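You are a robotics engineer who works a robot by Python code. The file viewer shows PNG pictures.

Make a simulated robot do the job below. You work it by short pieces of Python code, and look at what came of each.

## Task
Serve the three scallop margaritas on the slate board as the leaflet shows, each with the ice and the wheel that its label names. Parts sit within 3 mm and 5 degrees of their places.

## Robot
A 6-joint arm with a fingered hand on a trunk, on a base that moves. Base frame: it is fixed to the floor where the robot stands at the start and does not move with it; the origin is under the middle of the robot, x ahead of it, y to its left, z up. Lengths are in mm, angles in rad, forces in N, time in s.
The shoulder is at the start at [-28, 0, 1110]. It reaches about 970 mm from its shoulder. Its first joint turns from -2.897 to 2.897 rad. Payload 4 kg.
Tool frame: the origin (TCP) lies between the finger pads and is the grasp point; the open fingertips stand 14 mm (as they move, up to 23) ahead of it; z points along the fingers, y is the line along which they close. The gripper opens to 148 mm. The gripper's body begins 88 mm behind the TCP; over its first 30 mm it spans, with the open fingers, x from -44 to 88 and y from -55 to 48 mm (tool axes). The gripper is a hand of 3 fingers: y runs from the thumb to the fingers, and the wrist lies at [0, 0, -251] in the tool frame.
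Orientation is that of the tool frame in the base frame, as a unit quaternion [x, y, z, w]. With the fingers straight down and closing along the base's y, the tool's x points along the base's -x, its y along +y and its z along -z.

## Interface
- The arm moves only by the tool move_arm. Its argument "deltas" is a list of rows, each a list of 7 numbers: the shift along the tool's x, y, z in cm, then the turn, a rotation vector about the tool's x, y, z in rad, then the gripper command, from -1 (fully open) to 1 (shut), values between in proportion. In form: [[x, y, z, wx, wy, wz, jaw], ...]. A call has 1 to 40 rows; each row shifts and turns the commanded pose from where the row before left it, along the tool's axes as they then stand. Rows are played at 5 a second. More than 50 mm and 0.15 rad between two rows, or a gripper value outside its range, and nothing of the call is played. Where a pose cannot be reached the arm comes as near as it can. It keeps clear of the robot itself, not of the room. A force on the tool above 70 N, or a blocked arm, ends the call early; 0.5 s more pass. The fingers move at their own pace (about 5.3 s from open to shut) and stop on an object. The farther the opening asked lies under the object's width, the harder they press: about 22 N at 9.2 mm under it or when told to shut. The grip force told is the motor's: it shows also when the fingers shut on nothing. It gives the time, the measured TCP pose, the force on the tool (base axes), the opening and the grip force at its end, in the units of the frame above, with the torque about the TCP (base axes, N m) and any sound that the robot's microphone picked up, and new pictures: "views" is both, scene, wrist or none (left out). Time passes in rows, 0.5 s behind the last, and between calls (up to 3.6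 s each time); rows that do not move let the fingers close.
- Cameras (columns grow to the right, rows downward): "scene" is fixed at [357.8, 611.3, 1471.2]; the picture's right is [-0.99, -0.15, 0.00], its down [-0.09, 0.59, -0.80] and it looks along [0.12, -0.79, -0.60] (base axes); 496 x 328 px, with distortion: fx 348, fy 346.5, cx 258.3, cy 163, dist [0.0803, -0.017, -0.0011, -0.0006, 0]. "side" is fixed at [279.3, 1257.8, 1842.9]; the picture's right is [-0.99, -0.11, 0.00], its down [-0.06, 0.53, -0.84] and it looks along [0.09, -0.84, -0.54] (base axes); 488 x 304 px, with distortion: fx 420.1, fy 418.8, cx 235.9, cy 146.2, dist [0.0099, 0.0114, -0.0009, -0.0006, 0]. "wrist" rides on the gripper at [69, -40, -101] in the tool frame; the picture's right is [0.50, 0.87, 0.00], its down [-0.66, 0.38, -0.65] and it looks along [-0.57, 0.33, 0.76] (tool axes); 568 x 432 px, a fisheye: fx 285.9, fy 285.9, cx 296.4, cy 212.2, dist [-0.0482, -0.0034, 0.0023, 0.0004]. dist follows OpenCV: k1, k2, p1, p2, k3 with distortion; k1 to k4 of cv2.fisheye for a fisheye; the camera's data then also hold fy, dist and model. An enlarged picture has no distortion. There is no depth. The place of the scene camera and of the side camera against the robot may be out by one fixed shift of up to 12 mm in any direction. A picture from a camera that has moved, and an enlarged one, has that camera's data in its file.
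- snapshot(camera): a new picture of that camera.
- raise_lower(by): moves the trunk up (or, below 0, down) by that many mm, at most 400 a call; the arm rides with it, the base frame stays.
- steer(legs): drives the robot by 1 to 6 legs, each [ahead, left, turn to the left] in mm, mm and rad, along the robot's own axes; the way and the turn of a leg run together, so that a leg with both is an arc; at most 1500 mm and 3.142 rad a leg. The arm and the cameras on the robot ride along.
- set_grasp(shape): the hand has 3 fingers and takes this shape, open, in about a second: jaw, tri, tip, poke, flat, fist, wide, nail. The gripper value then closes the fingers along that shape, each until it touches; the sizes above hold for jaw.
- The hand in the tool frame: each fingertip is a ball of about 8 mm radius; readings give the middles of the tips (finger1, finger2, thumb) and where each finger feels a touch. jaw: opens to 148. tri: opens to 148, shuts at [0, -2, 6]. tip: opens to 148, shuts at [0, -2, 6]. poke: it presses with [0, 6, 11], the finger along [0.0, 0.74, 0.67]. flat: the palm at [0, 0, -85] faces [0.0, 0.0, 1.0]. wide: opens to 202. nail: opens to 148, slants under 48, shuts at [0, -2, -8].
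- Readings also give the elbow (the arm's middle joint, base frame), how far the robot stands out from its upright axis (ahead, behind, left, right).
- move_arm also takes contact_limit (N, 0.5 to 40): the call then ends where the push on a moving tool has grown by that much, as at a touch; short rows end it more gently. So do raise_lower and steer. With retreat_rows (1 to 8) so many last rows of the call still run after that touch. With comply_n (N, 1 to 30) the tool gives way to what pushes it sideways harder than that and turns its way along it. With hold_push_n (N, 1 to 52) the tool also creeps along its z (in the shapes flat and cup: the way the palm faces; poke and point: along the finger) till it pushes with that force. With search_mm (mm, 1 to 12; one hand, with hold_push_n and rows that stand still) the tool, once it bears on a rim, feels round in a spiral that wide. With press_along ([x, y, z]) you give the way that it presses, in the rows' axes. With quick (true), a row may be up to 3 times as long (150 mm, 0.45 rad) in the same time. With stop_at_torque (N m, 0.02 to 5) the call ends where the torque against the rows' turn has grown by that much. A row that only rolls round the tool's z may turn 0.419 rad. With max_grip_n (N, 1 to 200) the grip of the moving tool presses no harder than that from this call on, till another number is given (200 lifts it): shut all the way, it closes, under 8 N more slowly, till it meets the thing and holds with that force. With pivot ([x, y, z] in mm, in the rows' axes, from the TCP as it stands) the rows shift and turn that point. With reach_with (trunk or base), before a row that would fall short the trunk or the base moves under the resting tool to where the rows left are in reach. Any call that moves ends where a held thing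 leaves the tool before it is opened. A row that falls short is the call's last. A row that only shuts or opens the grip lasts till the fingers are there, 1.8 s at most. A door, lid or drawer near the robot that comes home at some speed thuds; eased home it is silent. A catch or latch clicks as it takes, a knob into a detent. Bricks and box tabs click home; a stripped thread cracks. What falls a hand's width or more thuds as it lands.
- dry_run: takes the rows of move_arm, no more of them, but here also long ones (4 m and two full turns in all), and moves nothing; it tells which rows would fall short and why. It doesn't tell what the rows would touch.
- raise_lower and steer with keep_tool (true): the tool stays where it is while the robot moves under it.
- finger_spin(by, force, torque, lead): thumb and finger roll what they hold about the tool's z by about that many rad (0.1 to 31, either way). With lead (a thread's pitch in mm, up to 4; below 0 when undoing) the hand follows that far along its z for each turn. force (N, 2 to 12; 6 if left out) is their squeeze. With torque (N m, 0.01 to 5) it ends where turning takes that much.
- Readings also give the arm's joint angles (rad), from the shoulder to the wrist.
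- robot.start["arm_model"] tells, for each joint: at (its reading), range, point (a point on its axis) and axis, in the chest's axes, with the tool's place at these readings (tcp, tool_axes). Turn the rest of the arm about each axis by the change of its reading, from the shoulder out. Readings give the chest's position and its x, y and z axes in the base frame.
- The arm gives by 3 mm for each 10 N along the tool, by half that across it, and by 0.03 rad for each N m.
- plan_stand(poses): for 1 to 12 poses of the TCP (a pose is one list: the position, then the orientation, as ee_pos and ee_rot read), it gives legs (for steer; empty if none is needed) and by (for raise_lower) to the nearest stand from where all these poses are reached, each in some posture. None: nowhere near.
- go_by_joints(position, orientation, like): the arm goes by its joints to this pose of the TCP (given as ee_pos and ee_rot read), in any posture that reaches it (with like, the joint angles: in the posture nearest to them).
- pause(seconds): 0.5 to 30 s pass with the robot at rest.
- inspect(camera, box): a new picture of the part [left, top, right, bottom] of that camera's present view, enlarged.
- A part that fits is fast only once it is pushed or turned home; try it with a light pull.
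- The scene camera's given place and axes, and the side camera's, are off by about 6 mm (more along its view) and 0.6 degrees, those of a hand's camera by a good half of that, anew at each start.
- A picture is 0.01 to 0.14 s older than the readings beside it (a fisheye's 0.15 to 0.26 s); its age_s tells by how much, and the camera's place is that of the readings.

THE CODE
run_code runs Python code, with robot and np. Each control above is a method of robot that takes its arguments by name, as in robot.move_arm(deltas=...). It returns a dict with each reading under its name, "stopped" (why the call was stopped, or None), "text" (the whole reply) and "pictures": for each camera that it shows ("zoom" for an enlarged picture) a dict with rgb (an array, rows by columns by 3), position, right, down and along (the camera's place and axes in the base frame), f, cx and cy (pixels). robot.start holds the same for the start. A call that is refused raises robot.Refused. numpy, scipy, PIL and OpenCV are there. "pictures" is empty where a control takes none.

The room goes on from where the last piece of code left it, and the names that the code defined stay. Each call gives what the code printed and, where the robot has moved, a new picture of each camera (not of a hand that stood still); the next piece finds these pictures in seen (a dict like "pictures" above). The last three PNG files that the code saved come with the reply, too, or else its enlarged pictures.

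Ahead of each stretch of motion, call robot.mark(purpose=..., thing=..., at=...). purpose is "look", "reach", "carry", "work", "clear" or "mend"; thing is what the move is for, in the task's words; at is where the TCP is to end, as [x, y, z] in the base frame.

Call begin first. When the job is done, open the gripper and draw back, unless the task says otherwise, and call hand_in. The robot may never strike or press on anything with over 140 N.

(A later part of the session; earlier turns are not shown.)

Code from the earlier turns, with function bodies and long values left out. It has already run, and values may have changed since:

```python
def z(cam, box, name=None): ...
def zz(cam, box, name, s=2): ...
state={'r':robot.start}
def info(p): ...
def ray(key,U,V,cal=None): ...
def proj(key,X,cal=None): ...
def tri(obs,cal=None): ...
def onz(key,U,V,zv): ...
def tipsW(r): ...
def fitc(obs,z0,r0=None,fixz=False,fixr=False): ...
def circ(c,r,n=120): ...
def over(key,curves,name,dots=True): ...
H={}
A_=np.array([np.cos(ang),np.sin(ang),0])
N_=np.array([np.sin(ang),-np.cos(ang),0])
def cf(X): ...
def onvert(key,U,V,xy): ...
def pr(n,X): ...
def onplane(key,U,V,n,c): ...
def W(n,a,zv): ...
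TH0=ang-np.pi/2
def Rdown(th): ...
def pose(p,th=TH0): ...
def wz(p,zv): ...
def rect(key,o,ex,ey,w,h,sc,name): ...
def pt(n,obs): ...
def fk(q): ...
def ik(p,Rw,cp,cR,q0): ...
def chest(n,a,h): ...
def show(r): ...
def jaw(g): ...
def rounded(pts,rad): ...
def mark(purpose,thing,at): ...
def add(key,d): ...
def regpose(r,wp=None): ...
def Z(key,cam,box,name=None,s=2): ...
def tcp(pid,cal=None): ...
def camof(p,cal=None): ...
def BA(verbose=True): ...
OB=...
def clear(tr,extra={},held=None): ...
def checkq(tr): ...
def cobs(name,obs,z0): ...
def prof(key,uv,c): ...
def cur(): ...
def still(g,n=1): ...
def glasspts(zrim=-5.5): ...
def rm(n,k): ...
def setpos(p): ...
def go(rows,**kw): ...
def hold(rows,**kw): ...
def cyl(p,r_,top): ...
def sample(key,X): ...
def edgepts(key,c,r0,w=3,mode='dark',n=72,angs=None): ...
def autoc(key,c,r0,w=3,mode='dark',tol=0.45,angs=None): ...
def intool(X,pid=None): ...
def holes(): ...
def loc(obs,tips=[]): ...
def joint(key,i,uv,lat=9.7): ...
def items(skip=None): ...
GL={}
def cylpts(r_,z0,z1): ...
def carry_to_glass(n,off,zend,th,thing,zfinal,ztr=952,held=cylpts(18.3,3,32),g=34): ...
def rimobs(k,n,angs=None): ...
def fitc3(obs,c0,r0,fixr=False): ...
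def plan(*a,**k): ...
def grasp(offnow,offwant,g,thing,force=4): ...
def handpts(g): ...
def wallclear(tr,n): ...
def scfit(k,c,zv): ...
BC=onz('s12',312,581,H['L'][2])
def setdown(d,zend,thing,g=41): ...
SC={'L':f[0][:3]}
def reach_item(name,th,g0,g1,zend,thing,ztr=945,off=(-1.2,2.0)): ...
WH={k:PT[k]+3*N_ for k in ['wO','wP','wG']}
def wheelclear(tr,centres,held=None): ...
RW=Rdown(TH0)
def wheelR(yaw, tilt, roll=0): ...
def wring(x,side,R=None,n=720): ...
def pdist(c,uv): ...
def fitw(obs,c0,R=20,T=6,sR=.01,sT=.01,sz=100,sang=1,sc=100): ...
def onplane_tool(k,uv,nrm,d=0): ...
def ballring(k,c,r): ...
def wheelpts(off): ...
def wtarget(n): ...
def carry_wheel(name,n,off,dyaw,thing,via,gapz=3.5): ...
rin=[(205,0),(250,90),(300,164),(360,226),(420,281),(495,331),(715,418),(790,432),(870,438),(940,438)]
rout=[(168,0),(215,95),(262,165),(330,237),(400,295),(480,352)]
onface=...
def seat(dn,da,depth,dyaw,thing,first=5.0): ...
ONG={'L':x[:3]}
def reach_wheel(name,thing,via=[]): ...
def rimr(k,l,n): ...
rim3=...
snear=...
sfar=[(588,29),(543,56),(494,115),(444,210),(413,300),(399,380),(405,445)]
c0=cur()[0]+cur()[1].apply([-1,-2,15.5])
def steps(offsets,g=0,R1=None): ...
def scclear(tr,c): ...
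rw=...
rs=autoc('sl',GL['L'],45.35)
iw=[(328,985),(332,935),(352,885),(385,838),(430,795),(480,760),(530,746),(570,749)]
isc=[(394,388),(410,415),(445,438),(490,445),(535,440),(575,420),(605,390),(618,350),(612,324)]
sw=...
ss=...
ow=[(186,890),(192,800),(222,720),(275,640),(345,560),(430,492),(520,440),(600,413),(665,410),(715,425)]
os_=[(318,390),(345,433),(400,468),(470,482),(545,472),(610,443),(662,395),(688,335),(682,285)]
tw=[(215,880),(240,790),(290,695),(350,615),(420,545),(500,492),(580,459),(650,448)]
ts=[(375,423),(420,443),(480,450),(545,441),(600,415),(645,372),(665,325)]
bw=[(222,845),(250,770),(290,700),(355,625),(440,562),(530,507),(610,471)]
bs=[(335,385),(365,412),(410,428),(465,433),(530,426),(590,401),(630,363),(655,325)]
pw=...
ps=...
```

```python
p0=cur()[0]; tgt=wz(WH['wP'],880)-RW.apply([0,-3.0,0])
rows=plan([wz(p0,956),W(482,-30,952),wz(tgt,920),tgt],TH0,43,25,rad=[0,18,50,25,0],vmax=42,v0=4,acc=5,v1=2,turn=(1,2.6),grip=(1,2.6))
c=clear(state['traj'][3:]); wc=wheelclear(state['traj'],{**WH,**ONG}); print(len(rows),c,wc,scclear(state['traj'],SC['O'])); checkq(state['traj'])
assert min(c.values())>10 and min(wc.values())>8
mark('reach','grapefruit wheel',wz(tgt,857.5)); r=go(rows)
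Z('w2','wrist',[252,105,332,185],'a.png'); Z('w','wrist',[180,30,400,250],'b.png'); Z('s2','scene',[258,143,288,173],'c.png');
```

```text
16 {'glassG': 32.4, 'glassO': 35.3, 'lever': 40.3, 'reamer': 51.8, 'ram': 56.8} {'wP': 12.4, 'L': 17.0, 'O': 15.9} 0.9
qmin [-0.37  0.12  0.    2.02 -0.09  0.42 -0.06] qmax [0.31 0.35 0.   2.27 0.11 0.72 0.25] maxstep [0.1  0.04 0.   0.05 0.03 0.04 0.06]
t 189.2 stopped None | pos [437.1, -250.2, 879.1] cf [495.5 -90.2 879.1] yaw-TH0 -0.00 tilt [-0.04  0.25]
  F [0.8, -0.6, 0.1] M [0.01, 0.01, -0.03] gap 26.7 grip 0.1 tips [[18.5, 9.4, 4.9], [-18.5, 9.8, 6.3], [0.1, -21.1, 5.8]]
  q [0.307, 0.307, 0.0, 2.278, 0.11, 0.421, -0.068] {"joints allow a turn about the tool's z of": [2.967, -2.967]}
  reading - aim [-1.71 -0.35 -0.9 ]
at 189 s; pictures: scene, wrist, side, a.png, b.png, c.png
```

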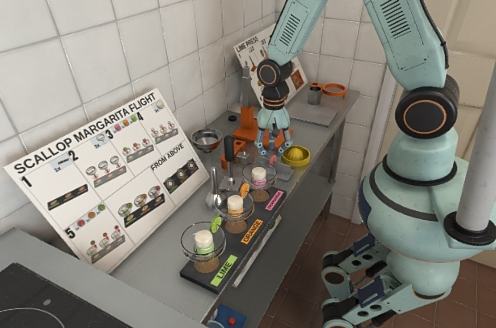

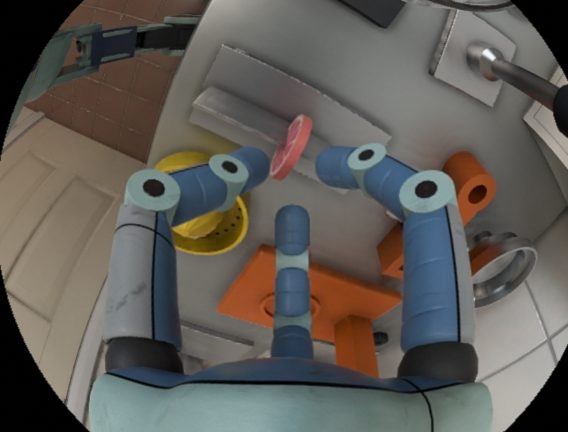

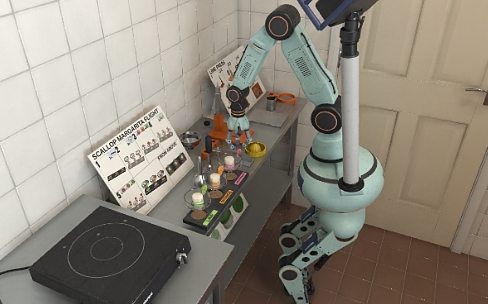

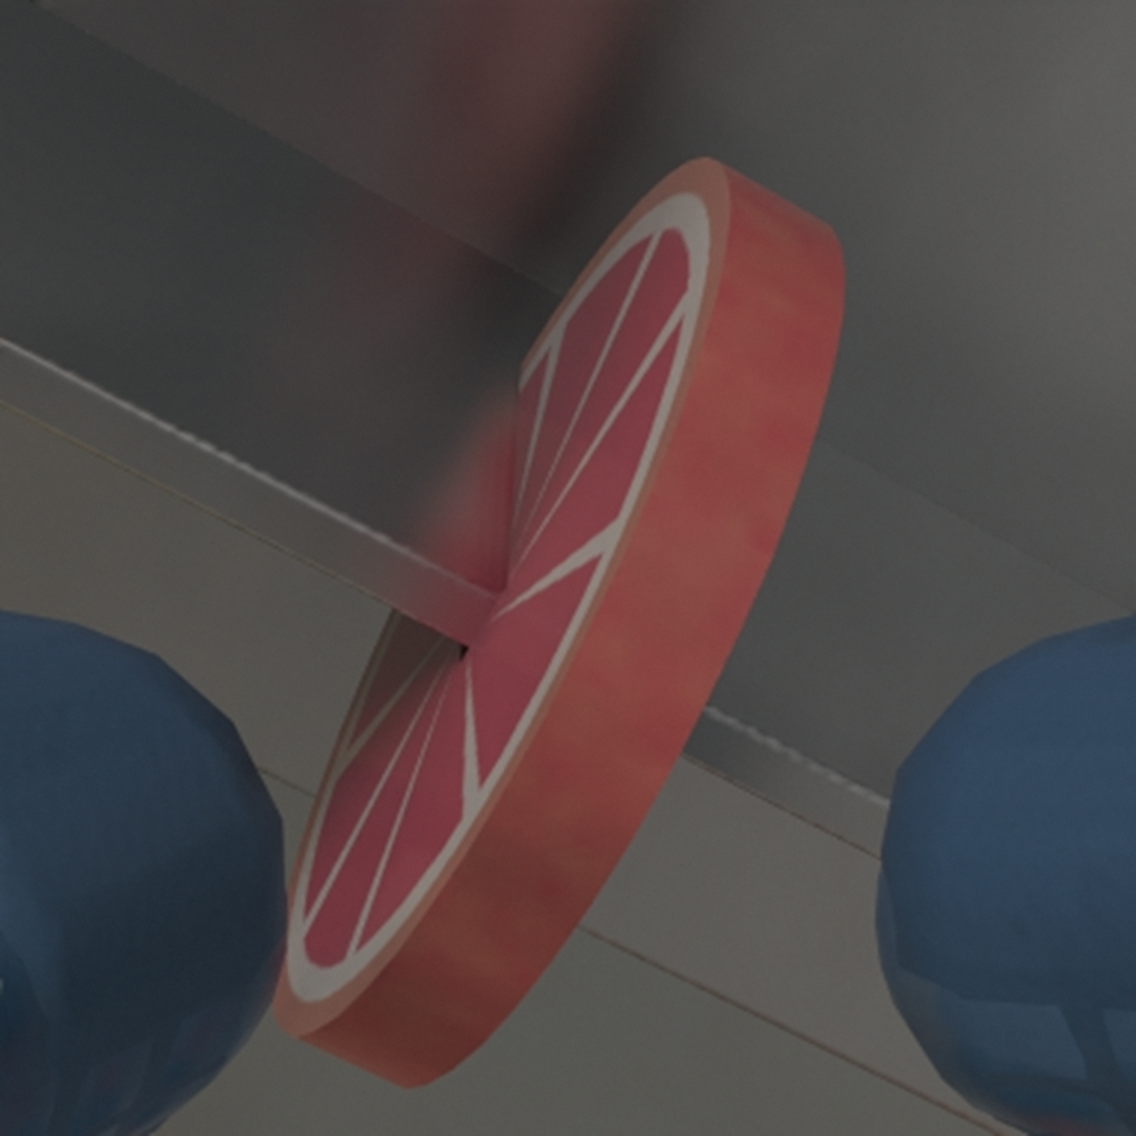

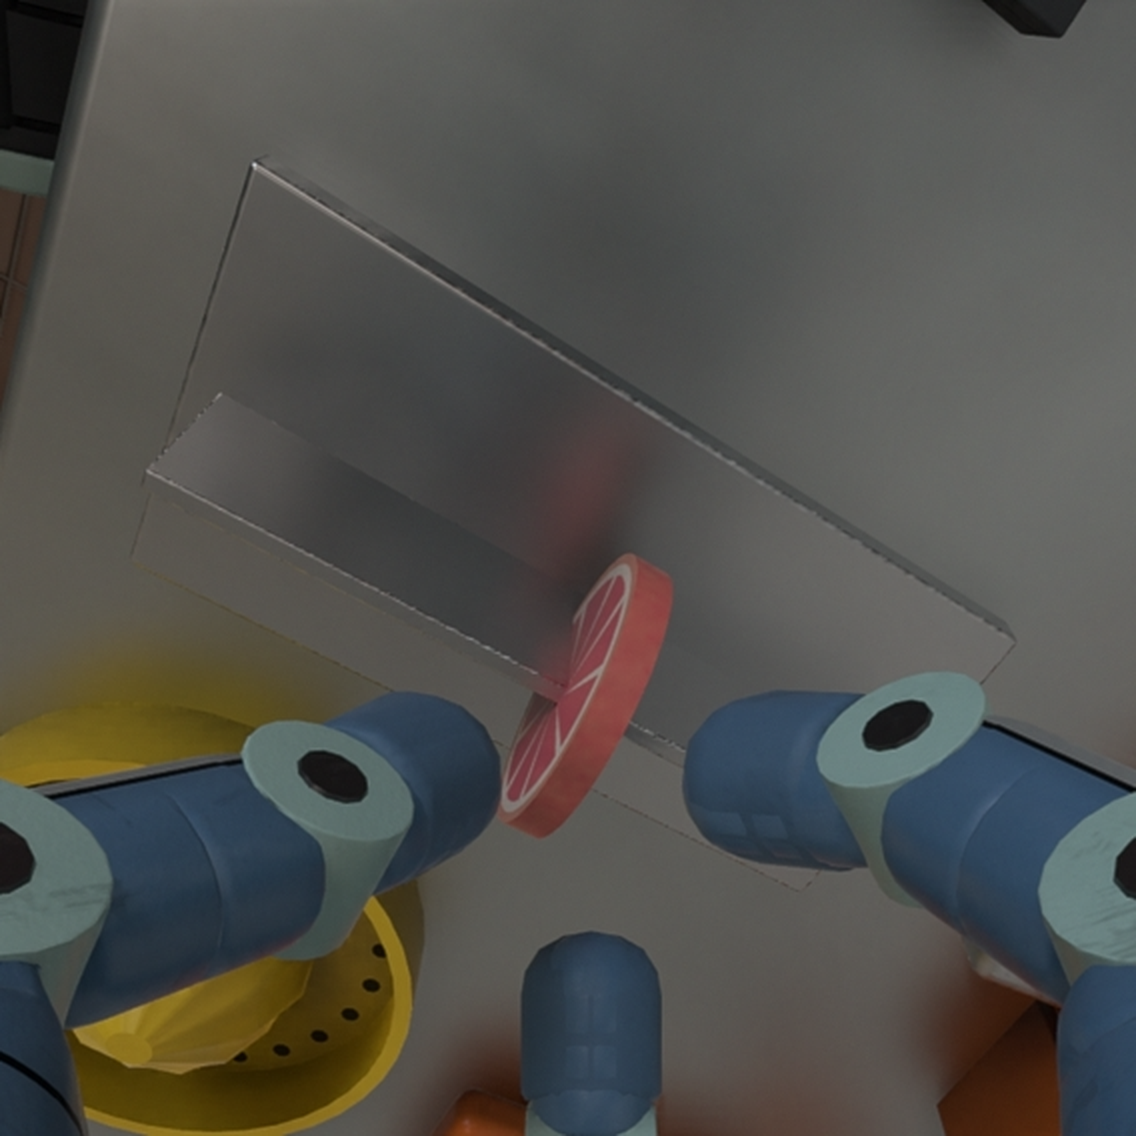

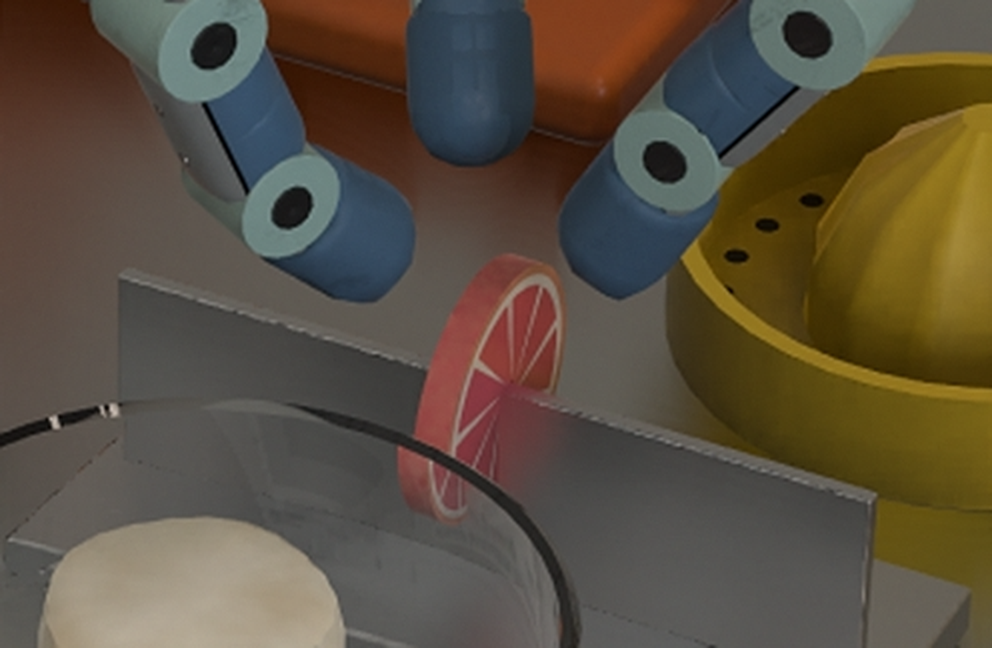

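```python
loc([('w','rackA',(254,165)),('w','rackB',(133,558)),('w','rackC',(802,890)),('w','fin_end',(147,477))])
near=[(706,156),(726,175),(730,225),(713,315),(685,406),(651,498),(615,582),(575,660),(525,752),(475,832),(424,907),(373,975),(328,1023),(296,1038),(275,1012),(293,872),(335,745),(394,610),(522,362),(562,297),(610,234),(659,180)]
far=[(838,238),(844,287),(830,376),(803,476),(765,581),(722,676),(682,753),(632,842),(577,928),(512,1016),(450,1072),(415,1088)]
x=fitw([('w2',-1,near),('w2',1,far)],WH['wP'],R=19.85,T=5.38,sz=.3)
o_=intool(x[:3]); assert np.hypot(o_[0],o_[1]+3)<3 and abs(o_[2]-40.5)<2
r=grasp(o_,[0,-3.0,18.6],25,'grapefruit wheel')
Z('w2','wrist',[235,115,355,235],'a.png'); Z('s2','scene',[258,143,288,173],'b.png');
```

```text
loc [ 438.72 -250.52  879.46] d [ 1.62 -0.32  0.36] [-0.04 -0.02 -0.13] res [ 0.68 -0.09 -0.15  0.02 -0.99  1.04  0.27 -0.62]
wheel cf [494.1  -89.11 839.16] yaw,tilt [0.23 0.03] R,T [19.85  5.38] rms 0.91 sd [0.03 0.12 0.22] [0.12 0.1 ] tool [ 0.7  -2.98 40.31]
t 192.0 stopped None | pos [437.2, -249.4, 858.3] cf [495.33 -89.41 858.3 ] yaw-TH0 -0.00 tilt [-0.07  0.09]
  F [0.4, -0.2, 0.5] M [0.0, 0.02, -0.02] gap 6.6 grip 3.9 tips [[7.6, 6.3, 4.3], [-7.7, 6.0, 4.6], [-0.3, -11.8, 7.0]]
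  q [0.302, 0.365, 0.0, 2.279, 0.126, 0.361, -0.079] {'mean force': [-0.24, 0.16, 0.23], 'touch': [[6.8, 0.4, 6.4], [-7.6, 0.3, 5.3], [-0.1, -6.3, 5.5]], "joints allow a turn about the tool's z of": [2.967, -2.967]}
  reading - aim [-1.77  0.46  0.54]
at 192 s; pictures: scene, wrist, side, a.png, b.png
```

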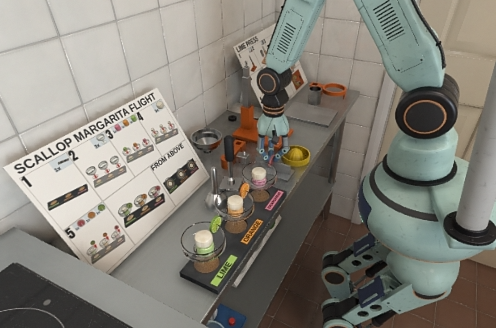

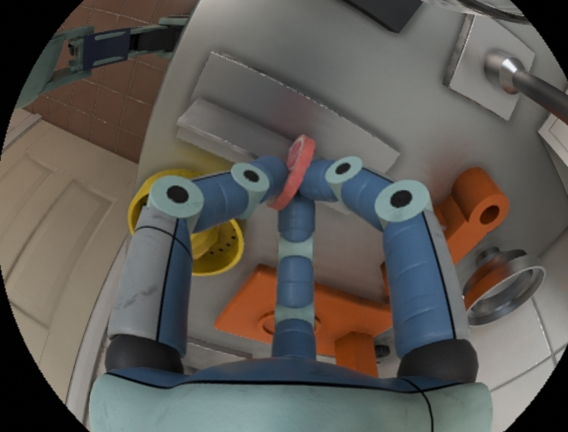

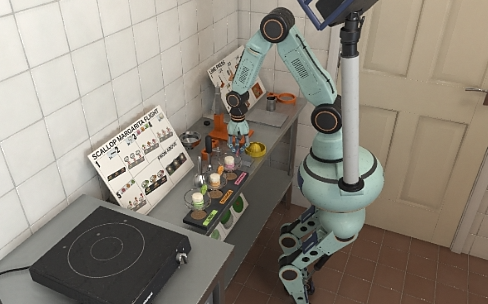

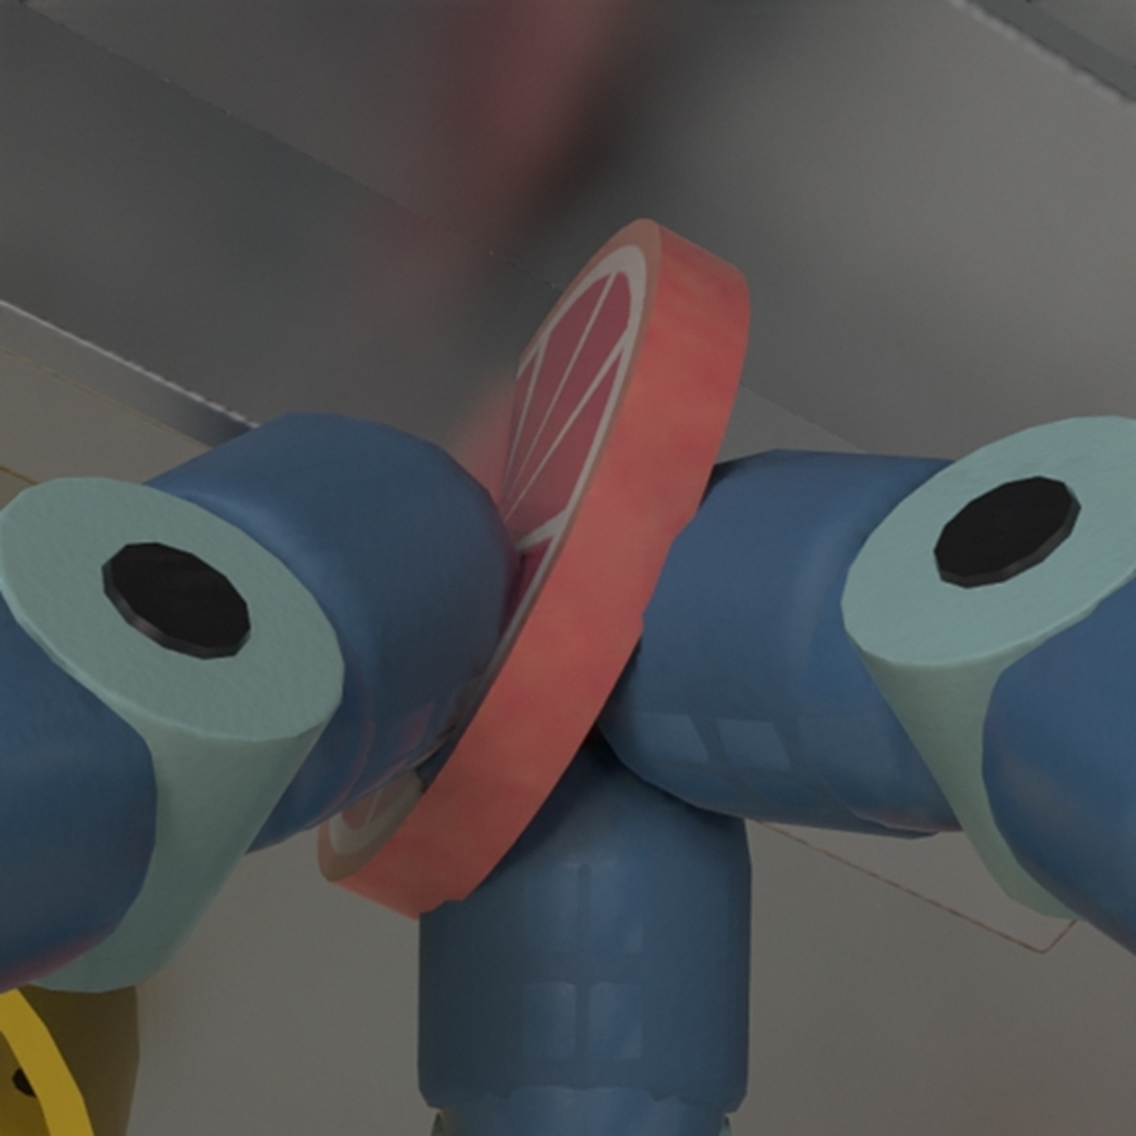

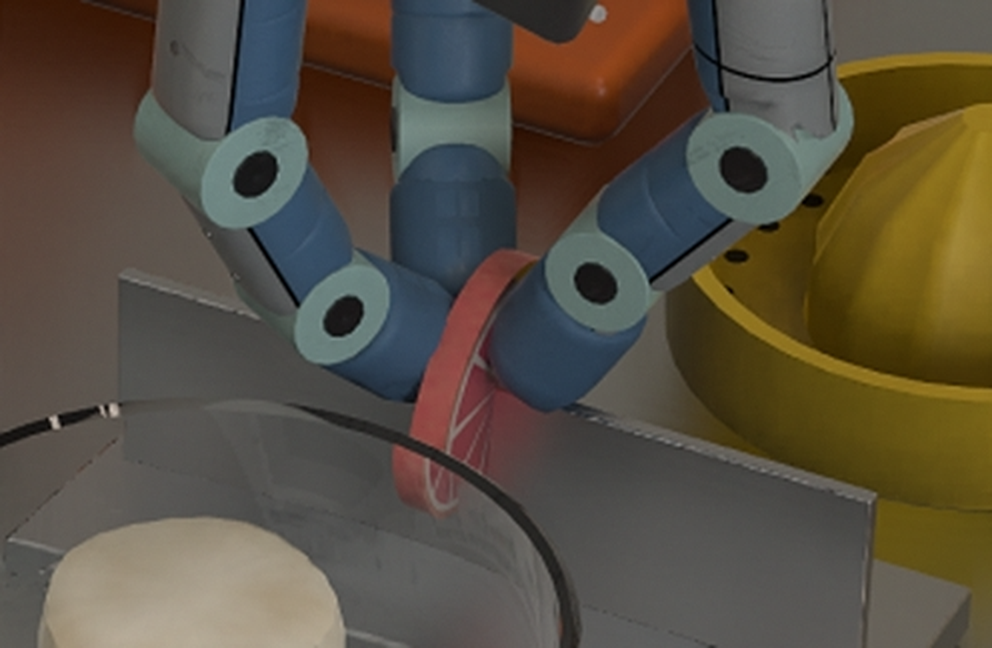

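```python
near=[(645,219),(659,232),(662,277),(648,352),(625,427),(598,496),(567,564),(529,634),(486,705),(443,775),(397,836),(358,873),(331,881),(318,856),(518,364),(556,298),(606,240)]
far=[(743,278),(750,315),(742,385),(717,468),(693,522),(612,694),(565,772),(517,836),(470,890)]
x=fitw([('w2',-1,near),('w2',1,far)],cur()[0]+cur()[1].apply([0,-2.6,18]),R=19.85,T=5.38,sz=.5)
offw=intool(x[:3])+[0,-.4,0]; dy=float(np.clip(-np.degrees(x[3])-.4,-1.5,1.5)); print(dy)
assert abs(offw[2]-18)<2
p0=cur()[0]; R1=Rdown(TH0+np.radians(dy)); fin=wz(wtarget('G'),899.3)+0.4*A_+0.3*N_-R1.apply(offw); hov=fin+[0,0,23.8]
rows=plan([wz(p0,886),wz(p0,952),wz(hov,956),hov],R1,0,rad=[0,1,50,14,0],vmax=30,v0=4,acc=3,v1=1.5,turn=(1.5,3))
tr5=[(p,R_,5) for p,R_,_ in state['traj']]
sv=OB['glassG']; OB['glassG']=cyl(GL['G'],46.4,900.6); c=clear(tr5[:-1],held=wheelpts(offw)); OB['glassG']=sv
print(len(rows),c,wheelclear(tr5,ONG)); checkq(state['traj']); print([cf(p).round(1).tolist() for p,_,_ in tr5])
assert min(c.values())>4
mark('carry','grapefruit wheel',fin); r=go(rows+still(0,2)); WH.pop('wP')
Z('w2','wrist',[235,115,355,235],'c.png'); Z('w3','wrist',[200,0,430,200],'a.png'); Z('s2','scene',[253,147,275,169],'b.png');
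```

```text
wheel cf [495.78 -90.59 839.88] yaw,tilt [ 0.55 -2.02] R,T [19.85  5.37] rms 1.65 sd [0.06 0.22 0.39] [0.22 0.19] tool [-1.35 -1.35 17.88]
-0.9455964666996897
15 {'glassG': 5.2, 'reamer': 41.2, 'lever': 51.6, 'block': 62.5, 'ram': 96.6} {'L': 196.5, 'O': 88.5}
qmin [ 0.03  0.1   0.    2.25  0.01  0.38 -0.07] qmax [0.31 0.35 0.   2.28 0.12 0.63 0.31] maxstep [0.05 0.04 0.   0.01 0.02 0.05 0.07]
[[497.2, -89.3, 862.8], [497.2, -89.3, 870.6], [497.2, -89.3, 881.0], [497.2, -89.3, 894.1], [497.2, -89.3, 909.8], [496.9, -88.2, 928.1], [493.6, -76.7, 944.7], [488.2, -57.6, 952.2], [483.2, -39.8, 954.1], [478.9, -24.4, 954.7], [475.2, -11.5, 955.3], [472.4, -1.3, 954.4], [470.8, 4.1, 949.0], [470.6, 5.1, 943.7], [470.5, 5.2, 941.0]]
t 195.5 stopped None | pos [444.3, -149.7, 942.3] cf [468.79   6.95 942.3 ] yaw-TH0 -1.05 tilt [0.06 0.32]
  F [0.8, 0.1, -0.4] M [0.05, 0.02, -0.01] gap 5.8 grip 3.8 tips [[6.6, 5.9, 5.5], [-6.7, 6.6, 5.9], [-0.3, -11.8, 7.0]]
  q [0.031, 0.129, 0.0, 2.281, 0.017, 0.585, 0.309] {'mean force': [0.17, -0.08, -0.14], 'touch': [[6.1, 0.9, 5.5], [-5.9, 1.2, 4.8], [0.0, -6.4, 5.9]], "joints allow a turn about the tool's z of": [2.618, -3.316]}
  reading - aim [-1.06  2.28  1.32]
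at 196 s; pictures: scene, wrist, side, c.png, a.png, b.png
```

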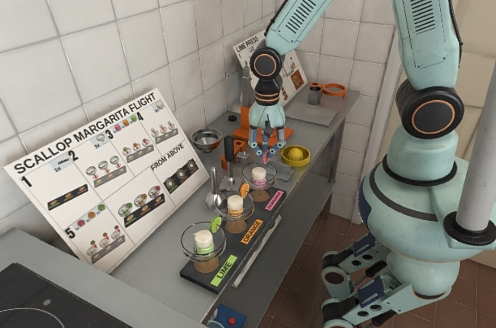

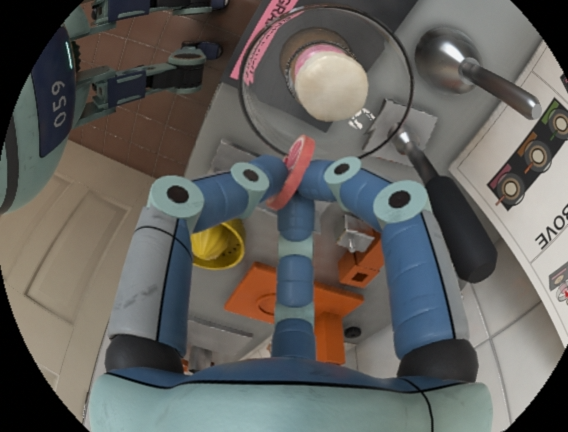

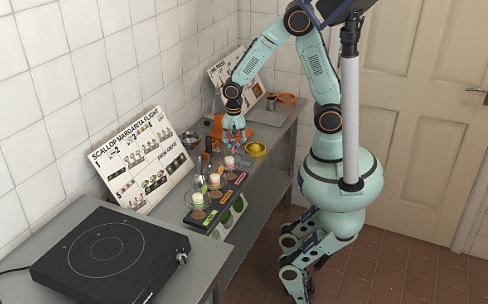

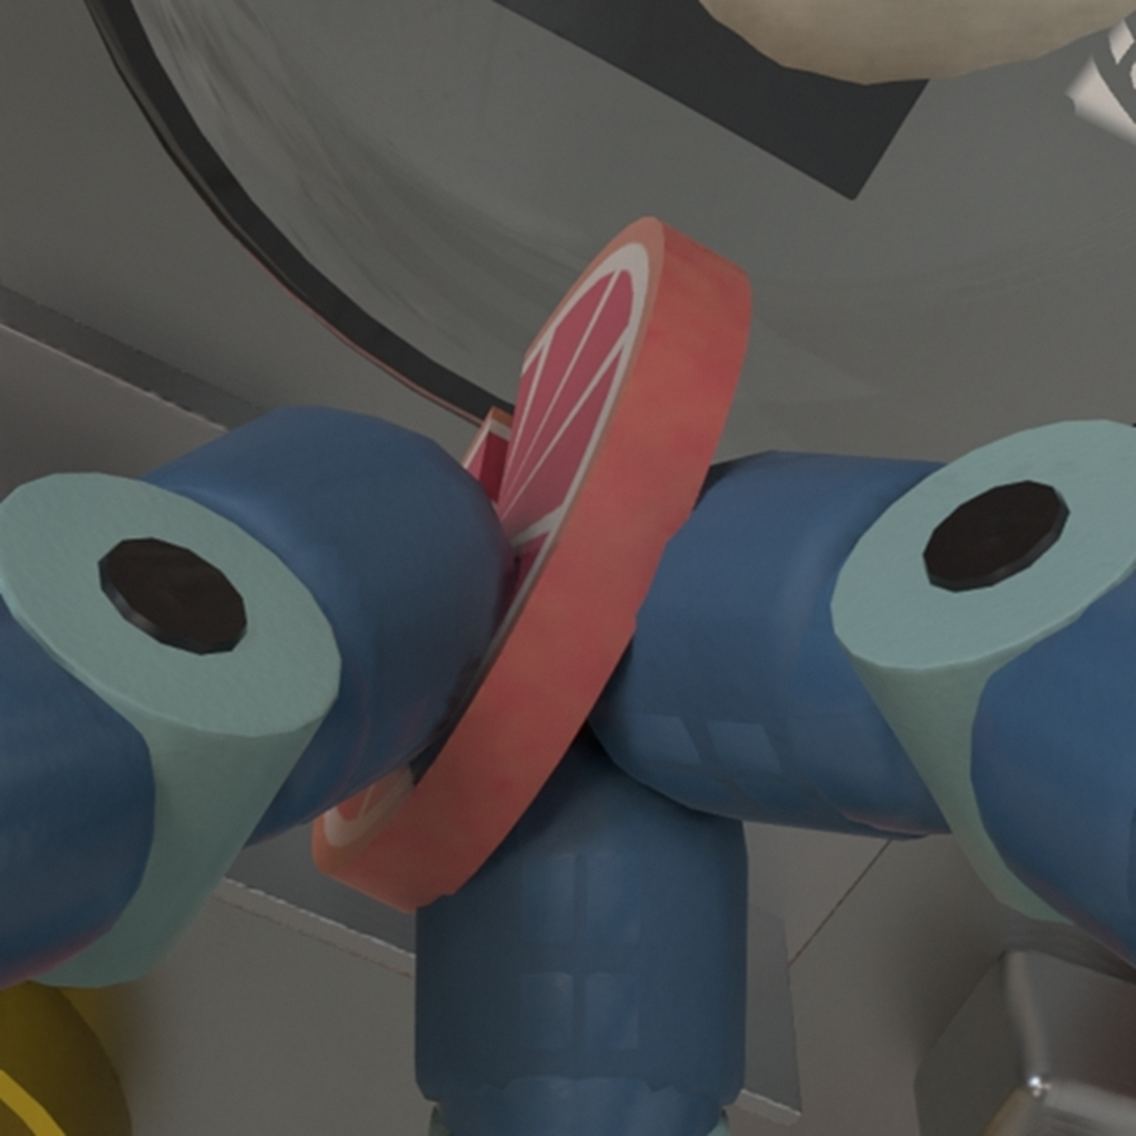

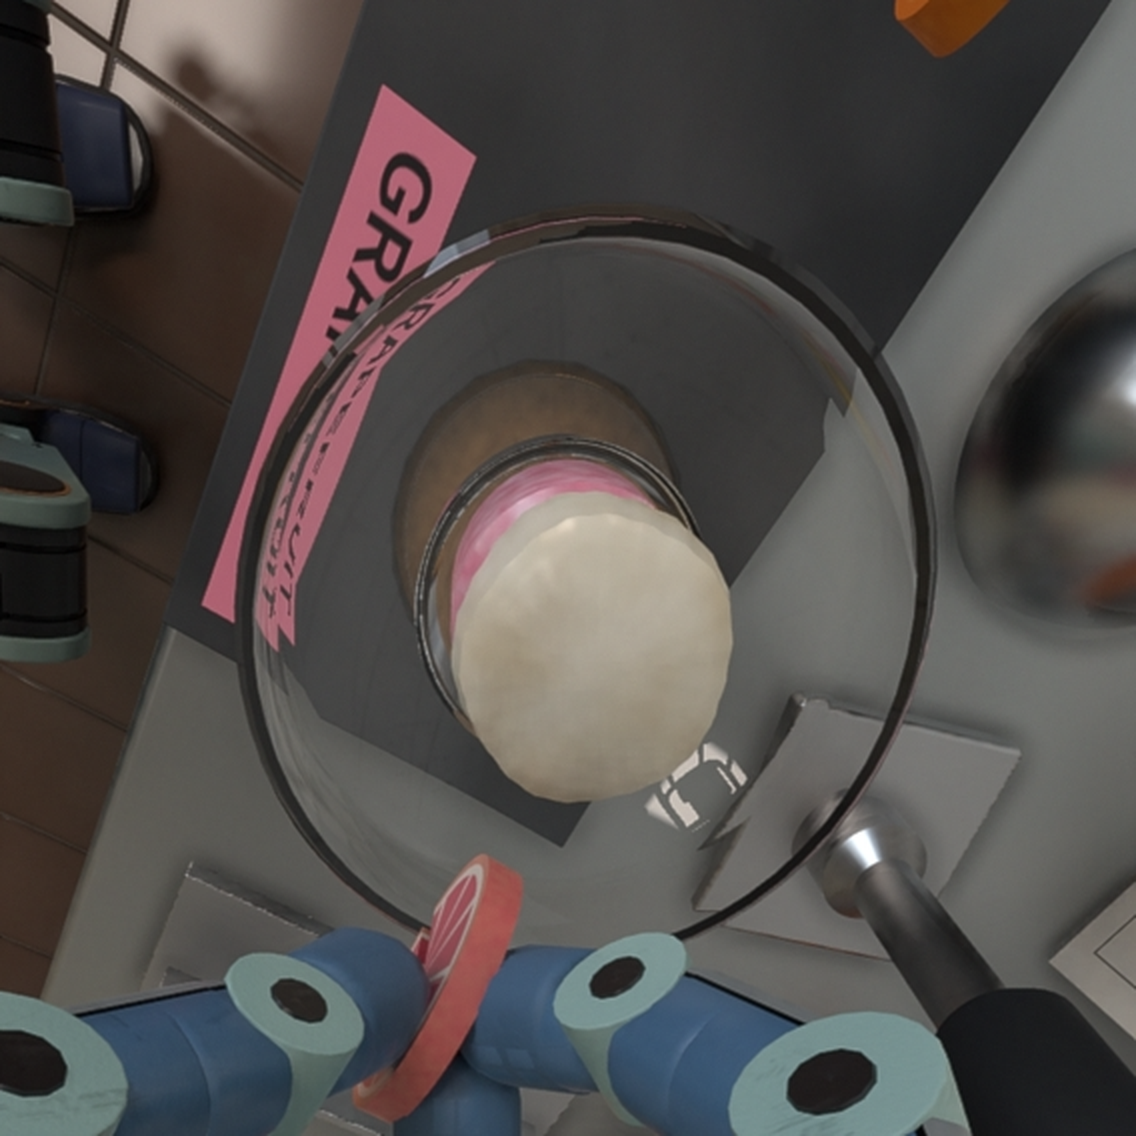

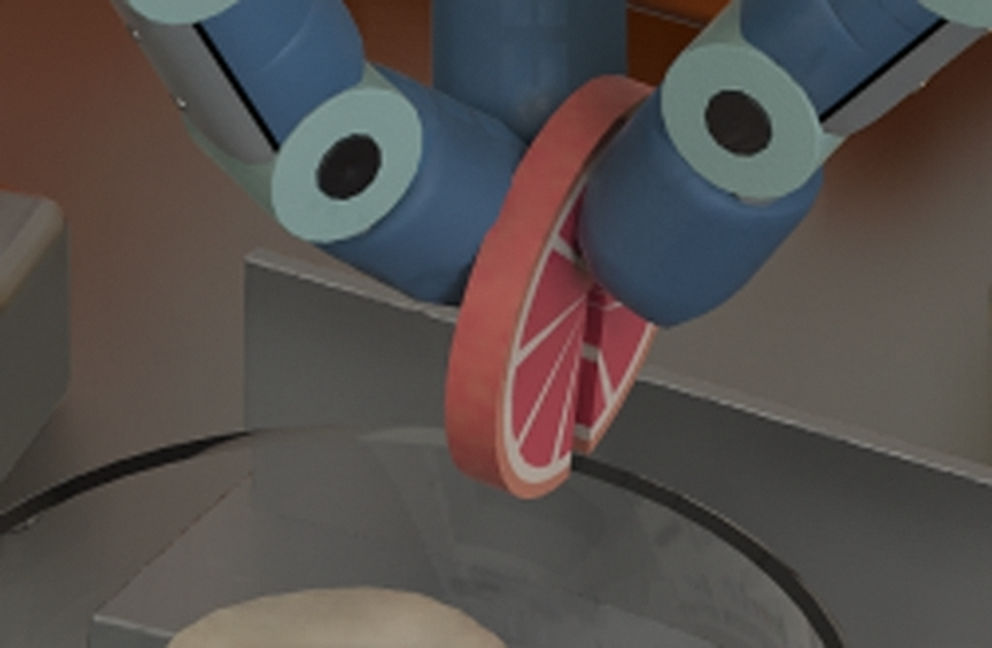

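```python
print([(cf(b),proj('w3',b)[0]) for b in (BC.values() if isinstance(BC,dict) else BC)])
loc([('w3','G3',(383,84)),('w3','G4',(477,157)),('w3','G2',(202,605)),('w3','rackA',(187,873))]); print(cf(cur()[0]))
rim3=[(640,227),(765,265),(850,340),(905,440),(926,545),(917,650),(880,748),(825,830),(752,893),(685,932),(400,913),(320,848),(272,760),(246,650),(254,530)]
Z('s','scene',[236,150,286,197],'b.png'); rs=autoc('s',GL['G'],45.35)
print(fitc({'w3':rim3},900.58,45.25,fixz=True),fitc({'w3':rim3},900.58,45.25,fixr=True),fitc({'s':rs},900.58,45.3,fixz=True),GL['G'])
rin=[(133,0),(190,115),(250,198),(320,270),(390,332),(460,378),(510,405)]; rout=[(86,0),(150,120),(215,212),(285,288),(360,350),(430,398),(480,426)]
print('in',rimr('w2',rin,'G'),'out',rimr('w2',rout,'G'))
print('scene',rimr('s2',[(10,508),(10,528),(150,450),(150,467),(585,457),(580,473),(680,494),(672,510),(770,553),(760,566)],'G'))
near=[(651,217),(663,230),(664,275),(649,350),(625,425),(597,494),(566,562),(527,632),(484,702),(440,771),(394,832),(354,868),(327,876),(313,852),(526,357),(563,294),(612,237)]
far=[(746,275),(752,312),(743,382),(717,465),(693,518),(610,690),(562,768),(514,832),(466,885)]
snear=[(650,100),(612,130),(570,185),(532,265),(506,345),(496,420),(504,478),(526,499),(550,493),(571,477),(592,451),(625,395),(655,332)]
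sfar=[(605,76),(565,100),(525,155),(482,250),(455,330),(445,400),(453,460)]
c0=cur()[0]+cur()[1].apply(offw)
for o in ([('w2',-1,near),('w2',1,far)],[('s2',-1,snear),('s2',1,sfar)],[('w2',-1,near),('w2',1,far),('s2',-1,snear),('s2',1,sfar)]):
    x=fitw(o,c0,R=19.9,T=5.38,sz=.3 if len(o)==2 else 100); M=wheelR(x[3],x[4])
    for k,uv in [('w2',(526,357)),('w2',(494,407)),('w2',(501,495)),('s2',(571,477)),('s2',(592,451)),('s2',(587,300)),('s2',(605,310))]:
        q=onface(k,uv,x); print('   ',k,q,cf(x[:3]+M@q))
print('target',cf(wtarget('G')))
Z('w6','wrist',[265,130,315,180],'a.png'); Z('d2','side',[224,136,246,158],'c.png');
```

```text
Traceback (most recent call last):
  File "code139", line 1, in <module>
    print([(cf(b),proj('w3',b)[0]) for b in (BC.values() if isinstance(BC,dict) else BC)])
            ~~^^^
  File "code11", line 3, in cf
    def cf(X): X=np.array(X); return np.array([X@N_,X@A_,X[2]])
                                               ~^~~
ValueError: matmul: Input operand 0 does not have enough dimensions (has 0, gufunc core with signature (n?,k),(k,m?)->(n?,m?) requires 1)
at 196 s; pictures: none, as the robot has not moved
```

```python
print(BC)
loc([('w3','G3',(383,84)),('w3','G4',(477,157)),('w3','G2',(202,605)),('w3','rackA',(187,873))]); print(cf(cur()[0]))
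rim3=[(640,227),(765,265),(850,340),(905,440),(926,545),(917,650),(880,748),(825,830),(752,893),(685,932),(400,913),(320,848),(272,760),(246,650),(254,530)]
Z('s','scene',[236,150,286,197],'b.png'); rs=autoc('s',GL['G'],45.35)
print(fitc({'w3':rim3},900.58,45.25,fixz=True),fitc({'w3':rim3},900.58,45.25,fixr=True),fitc({'s':rs},900.58,45.3,fixz=True),GL['G'])
rin=[(133,0),(190,115),(250,198),(320,270),(390,332),(460,378),(510,405)]; rout=[(86,0),(150,120),(215,212),(285,288),(360,350),(430,398),(480,426)]
print('in',rimr('w2',rin,'G'),'out',rimr('w2',rout,'G'))
print('scene',rimr('s2',[(10,508),(10,528),(150,450),(150,467),(585,457),(580,473),(680,494),(672,510),(770,553),(760,566)],'G'))
near=[(651,217),(663,230),(664,275),(649,350),(625,425),(597,494),(566,562),(527,632),(484,702),(440,771),(394,832),(354,868),(327,876),(313,852),(526,357),(563,294),(612,237)]
far=[(746,275),(752,312),(743,382),(717,465),(693,518),(610,690),(562,768),(514,832),(466,885)]
snear=[(650,100),(612,130),(570,185),(532,265),(506,345),(496,420),(504,478),(526,499),(550,493),(571,477),(592,451),(625,395),(655,332)]
sfar=[(605,76),(565,100),(525,155),(482,250),(455,330),(445,400),(453,460)]
c0=cur()[0]+cur()[1].apply(offw)
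for o in ([('w2',-1,near),('w2',1,far)],[('s2',-1,snear),('s2',1,sfar)],[('w2',-1,near),('w2',1,far),('s2',-1,snear),('s2',1,sfar)]):
    x=fitw(o,c0,R=19.9,T=5.38,sz=.3 if len(o)==2 else 100); M=wheelR(x[3],x[4])
    for k,uv in [('w2',(526,357)),('w2',(494,407)),('w2',(501,495)),('s2',(571,477)),('s2',(592,451)),('s2',(587,300)),('s2',(605,310))]:
        q=onface(k,uv,x); print('   ',k,q,cf(x[:3]+M@q))
print('target',cf(wtarget('G')))
Z('w6','wrist',[265,130,315,180],'a.png'); Z('d2','side',[224,136,246,158],'c.png');
```

```text
[594.02 167.82 819.11]
loc [ 446.37 -150.36  941.33] d [ 2.07 -0.66 -0.97] [-0.   -0.02  0.04] res [ 0.09  0.68 -0.49 -0.96  0.28 -0.42  0.37  0.55]
[470.96   7.02 941.33]
(array([ 458.16, -110.91,  900.58,   45.48]), 0.23) (array([ 458.04, -110.73,  901.3 ,   45.25]), 0.23) (array([ 458.02, -110.35,  900.58,   45.29]), 0.19) [ 457.9  -110.3   900.58]
in [44.45, 44.78, 44.88, 44.85, 45.12, 45.2, 45.28] out [46.98, 47.02, 47.17, 47.28, 47.29, 47.43, 47.52]
scene [46.62, 44.36, 46.93, 44.45, 46.71, 44.2, 46.65, 44.19, 46.39, 44.42]
wheel cf [469.5    5.95 923.52] yaw,tilt [-0.86 -2.65] R,T [19.9   5.37] rms 1.78 sd [0.07 0.17 0.28] [0.25 0.19] tool [-1.2  -1.43 17.81]
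    w2 [  3.29  -2.69 -17.58] [467.68   9.27 905.84]
    w2 [ -0.72  -2.69 -17.78] [467.63   5.26 905.63]
    w2 [ 2.2  -2.69 -2.54] [466.97   8.19 920.86]
    s2 [  1.35  -2.69 -21.29] [467.82   7.33 902.13]
    s2 [ -2.87  -2.69 -20.96] [467.75   3.1  902.46]
    s2 [ 0.63 -2.69 -1.2 ] [466.89   6.62 922.2 ]
    s2 [-3.47 -2.69 -4.9 ] [466.99   2.52 918.5 ]
wheel cf [468.31   7.07 923.43] yaw,tilt [-0.53 -4.33] R,T [19.9   5.38] rms 0.51 sd [0.14 0.51 0.3 ] [0.55 0.36] tool [-0.1  -2.64 17.9 ]
    w2 [  4.24  -2.69 -13.05] [466.65  11.32 910.21]
    w2 [  0.27  -2.69 -13.43] [466.64   7.36 909.84]
    w2 [ 4.38 -2.69  3.79] [465.38  11.48 927.01]
    s2 [  1.62  -2.69 -20.05] [467.15   8.7  903.24]
    s2 [ -2.63  -2.69 -19.74] [467.09   4.45 903.54]
    s2 [ 2.24 -2.69  1.09] [465.57   9.34 924.31]
    s2 [-2.15 -2.69 -2.85] [465.82   4.95 920.39]
wheel cf [470.01   5.12 921.62] yaw,tilt [-0.82 -2.47] R,T [19.9   5.37] rms 2.39 sd [0.09 0.22 0.32] [0.27 0.16] tool [-2.03 -0.91 19.7 ]
    w2 [  3.23  -2.69 -17.58] [468.13   8.38 903.93]
    w2 [ -0.84  -2.69 -17.81] [468.08   4.3  903.71]
    w2 [ 2.01 -2.69 -2.55] [467.46   7.17 918.95]
    s2 [  1.39  -2.69 -20.03] [468.21   6.53 901.49]
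    s2 [ -2.85  -2.69 -19.7 ] [468.14   2.29 901.82]
    s2 [ 0.53 -2.69 -0.02] [467.33   5.69 921.48]
    s2 [-3.55 -2.69 -3.72] [467.44   1.61 917.79]
target [468.48   3.43 898.4 ]
at 196 s; pictures: b.png, a.png, c.png
```

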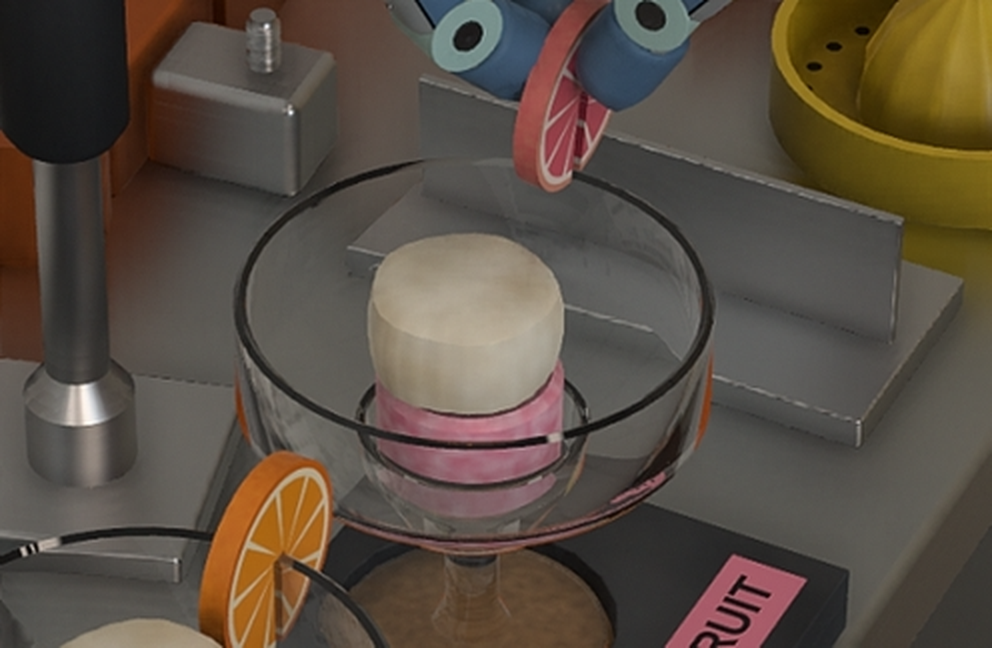

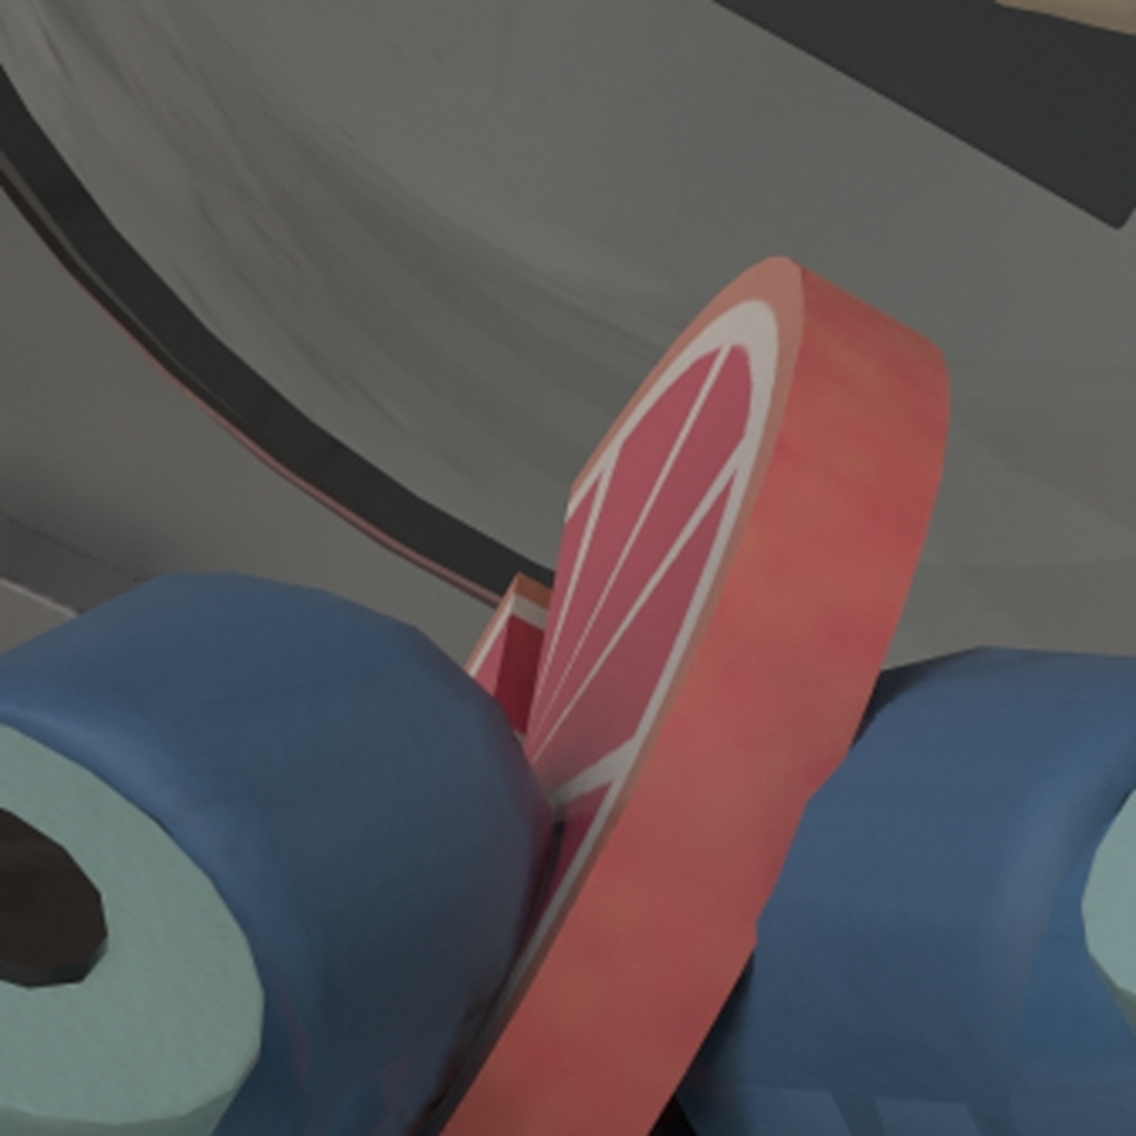

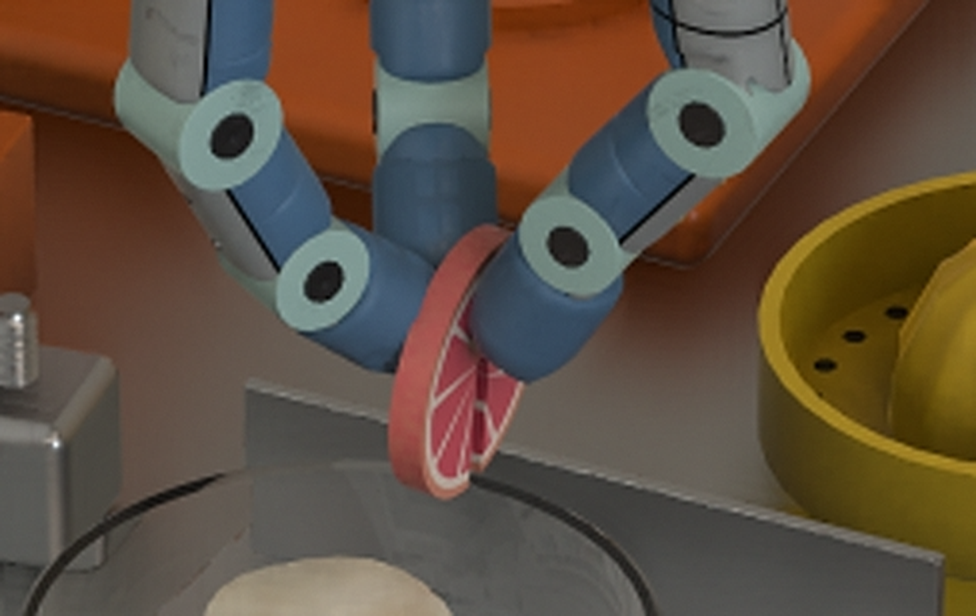

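```python
def localfit(items,n):
    A=[];b=[]
    for k,c1,c2,rin,rout in items:
        rr=(np.mean(rimr(k,rin,n))+np.mean(rimr(k,rout,n)))/2
        X=(onz(k,*c1,900.58)+onz(k,*c2,900.58))/2; X1=(onz(k,*c1,901.58)+onz(k,*c2,901.58))/2
        rad=lambda X:np.linalg.norm(X[:2]-GL[n][:2])
        off=rr-rad(X); sl=rad(X)-rad(X1); print(k,'rim r',round(rr,2),'width',round(np.mean(rimr(k,rout,n))-np.mean(rimr(k,rin,n)),2),'slit w',round(abs(rad(onz(k,*c1,900.58))-rad(onz(k,*c2,900.58))),2),'off',round(off,2),'slope',round(sl,3),'n',round(cf(X)[0],2),round(cf(X1)[0]-cf(X)[0],3))
        A.append([1,-sl]); b.append(off)
    s=np.linalg.lstsq(np.array(A),np.array(b),rcond=None)[0]; print('da,h',s); return s
localfit([('w6',(572,487),(519,574),[(420,499),(490,537),(550,569)],[(400,552),(450,582),(495,607)]),
          ('s2',(571,477),(592,451),[(580,473),(620,486)],[(585,457),(625,469)]),
          ('d2',(470,486),(484,467),[(480,485),(520,503)],[(485,475),(525,493)])],'G')
localfit([('w2',(526,357),(494,407),[(390,332),(460,378),(510,405)],[(430,398),(480,426)]),
          ('s2',(571,477),(592,451),[(580,473),(620,486)],[(585,457),(625,469)])],'G')
Z('s6','scene',[262,159,270,167],'a.png'); Z('d6','side',[231,149,239,157],'b.png'); Z('w7','wrist',[279,143,299,163],'c.png');
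```

```text
w6 rim r 46.31 width 2.39 slit w 4.18 off 2.51 slope 0.484 n 468.81 -0.235
s2 rim r 45.53 width 2.54 slit w 4.65 off -0.03 slope 1.245 n 468.82 -0.604
d2 rim r 45.19 width 2.62 slit w 5.4 off -1.01 slope 1.366 n 468.52 -0.662
da,h [4.37 3.76]
w2 rim r 46.34 width 2.28 slit w 4.06 off 2.48 slope 0.485 n 468.87 -0.235
s2 rim r 45.53 width 2.54 slit w 4.65 off -0.03 slope 1.245 n 468.82 -0.604
da,h [4.08 3.3 ]
at 196 s; pictures: a.png, b.png, c.png
```

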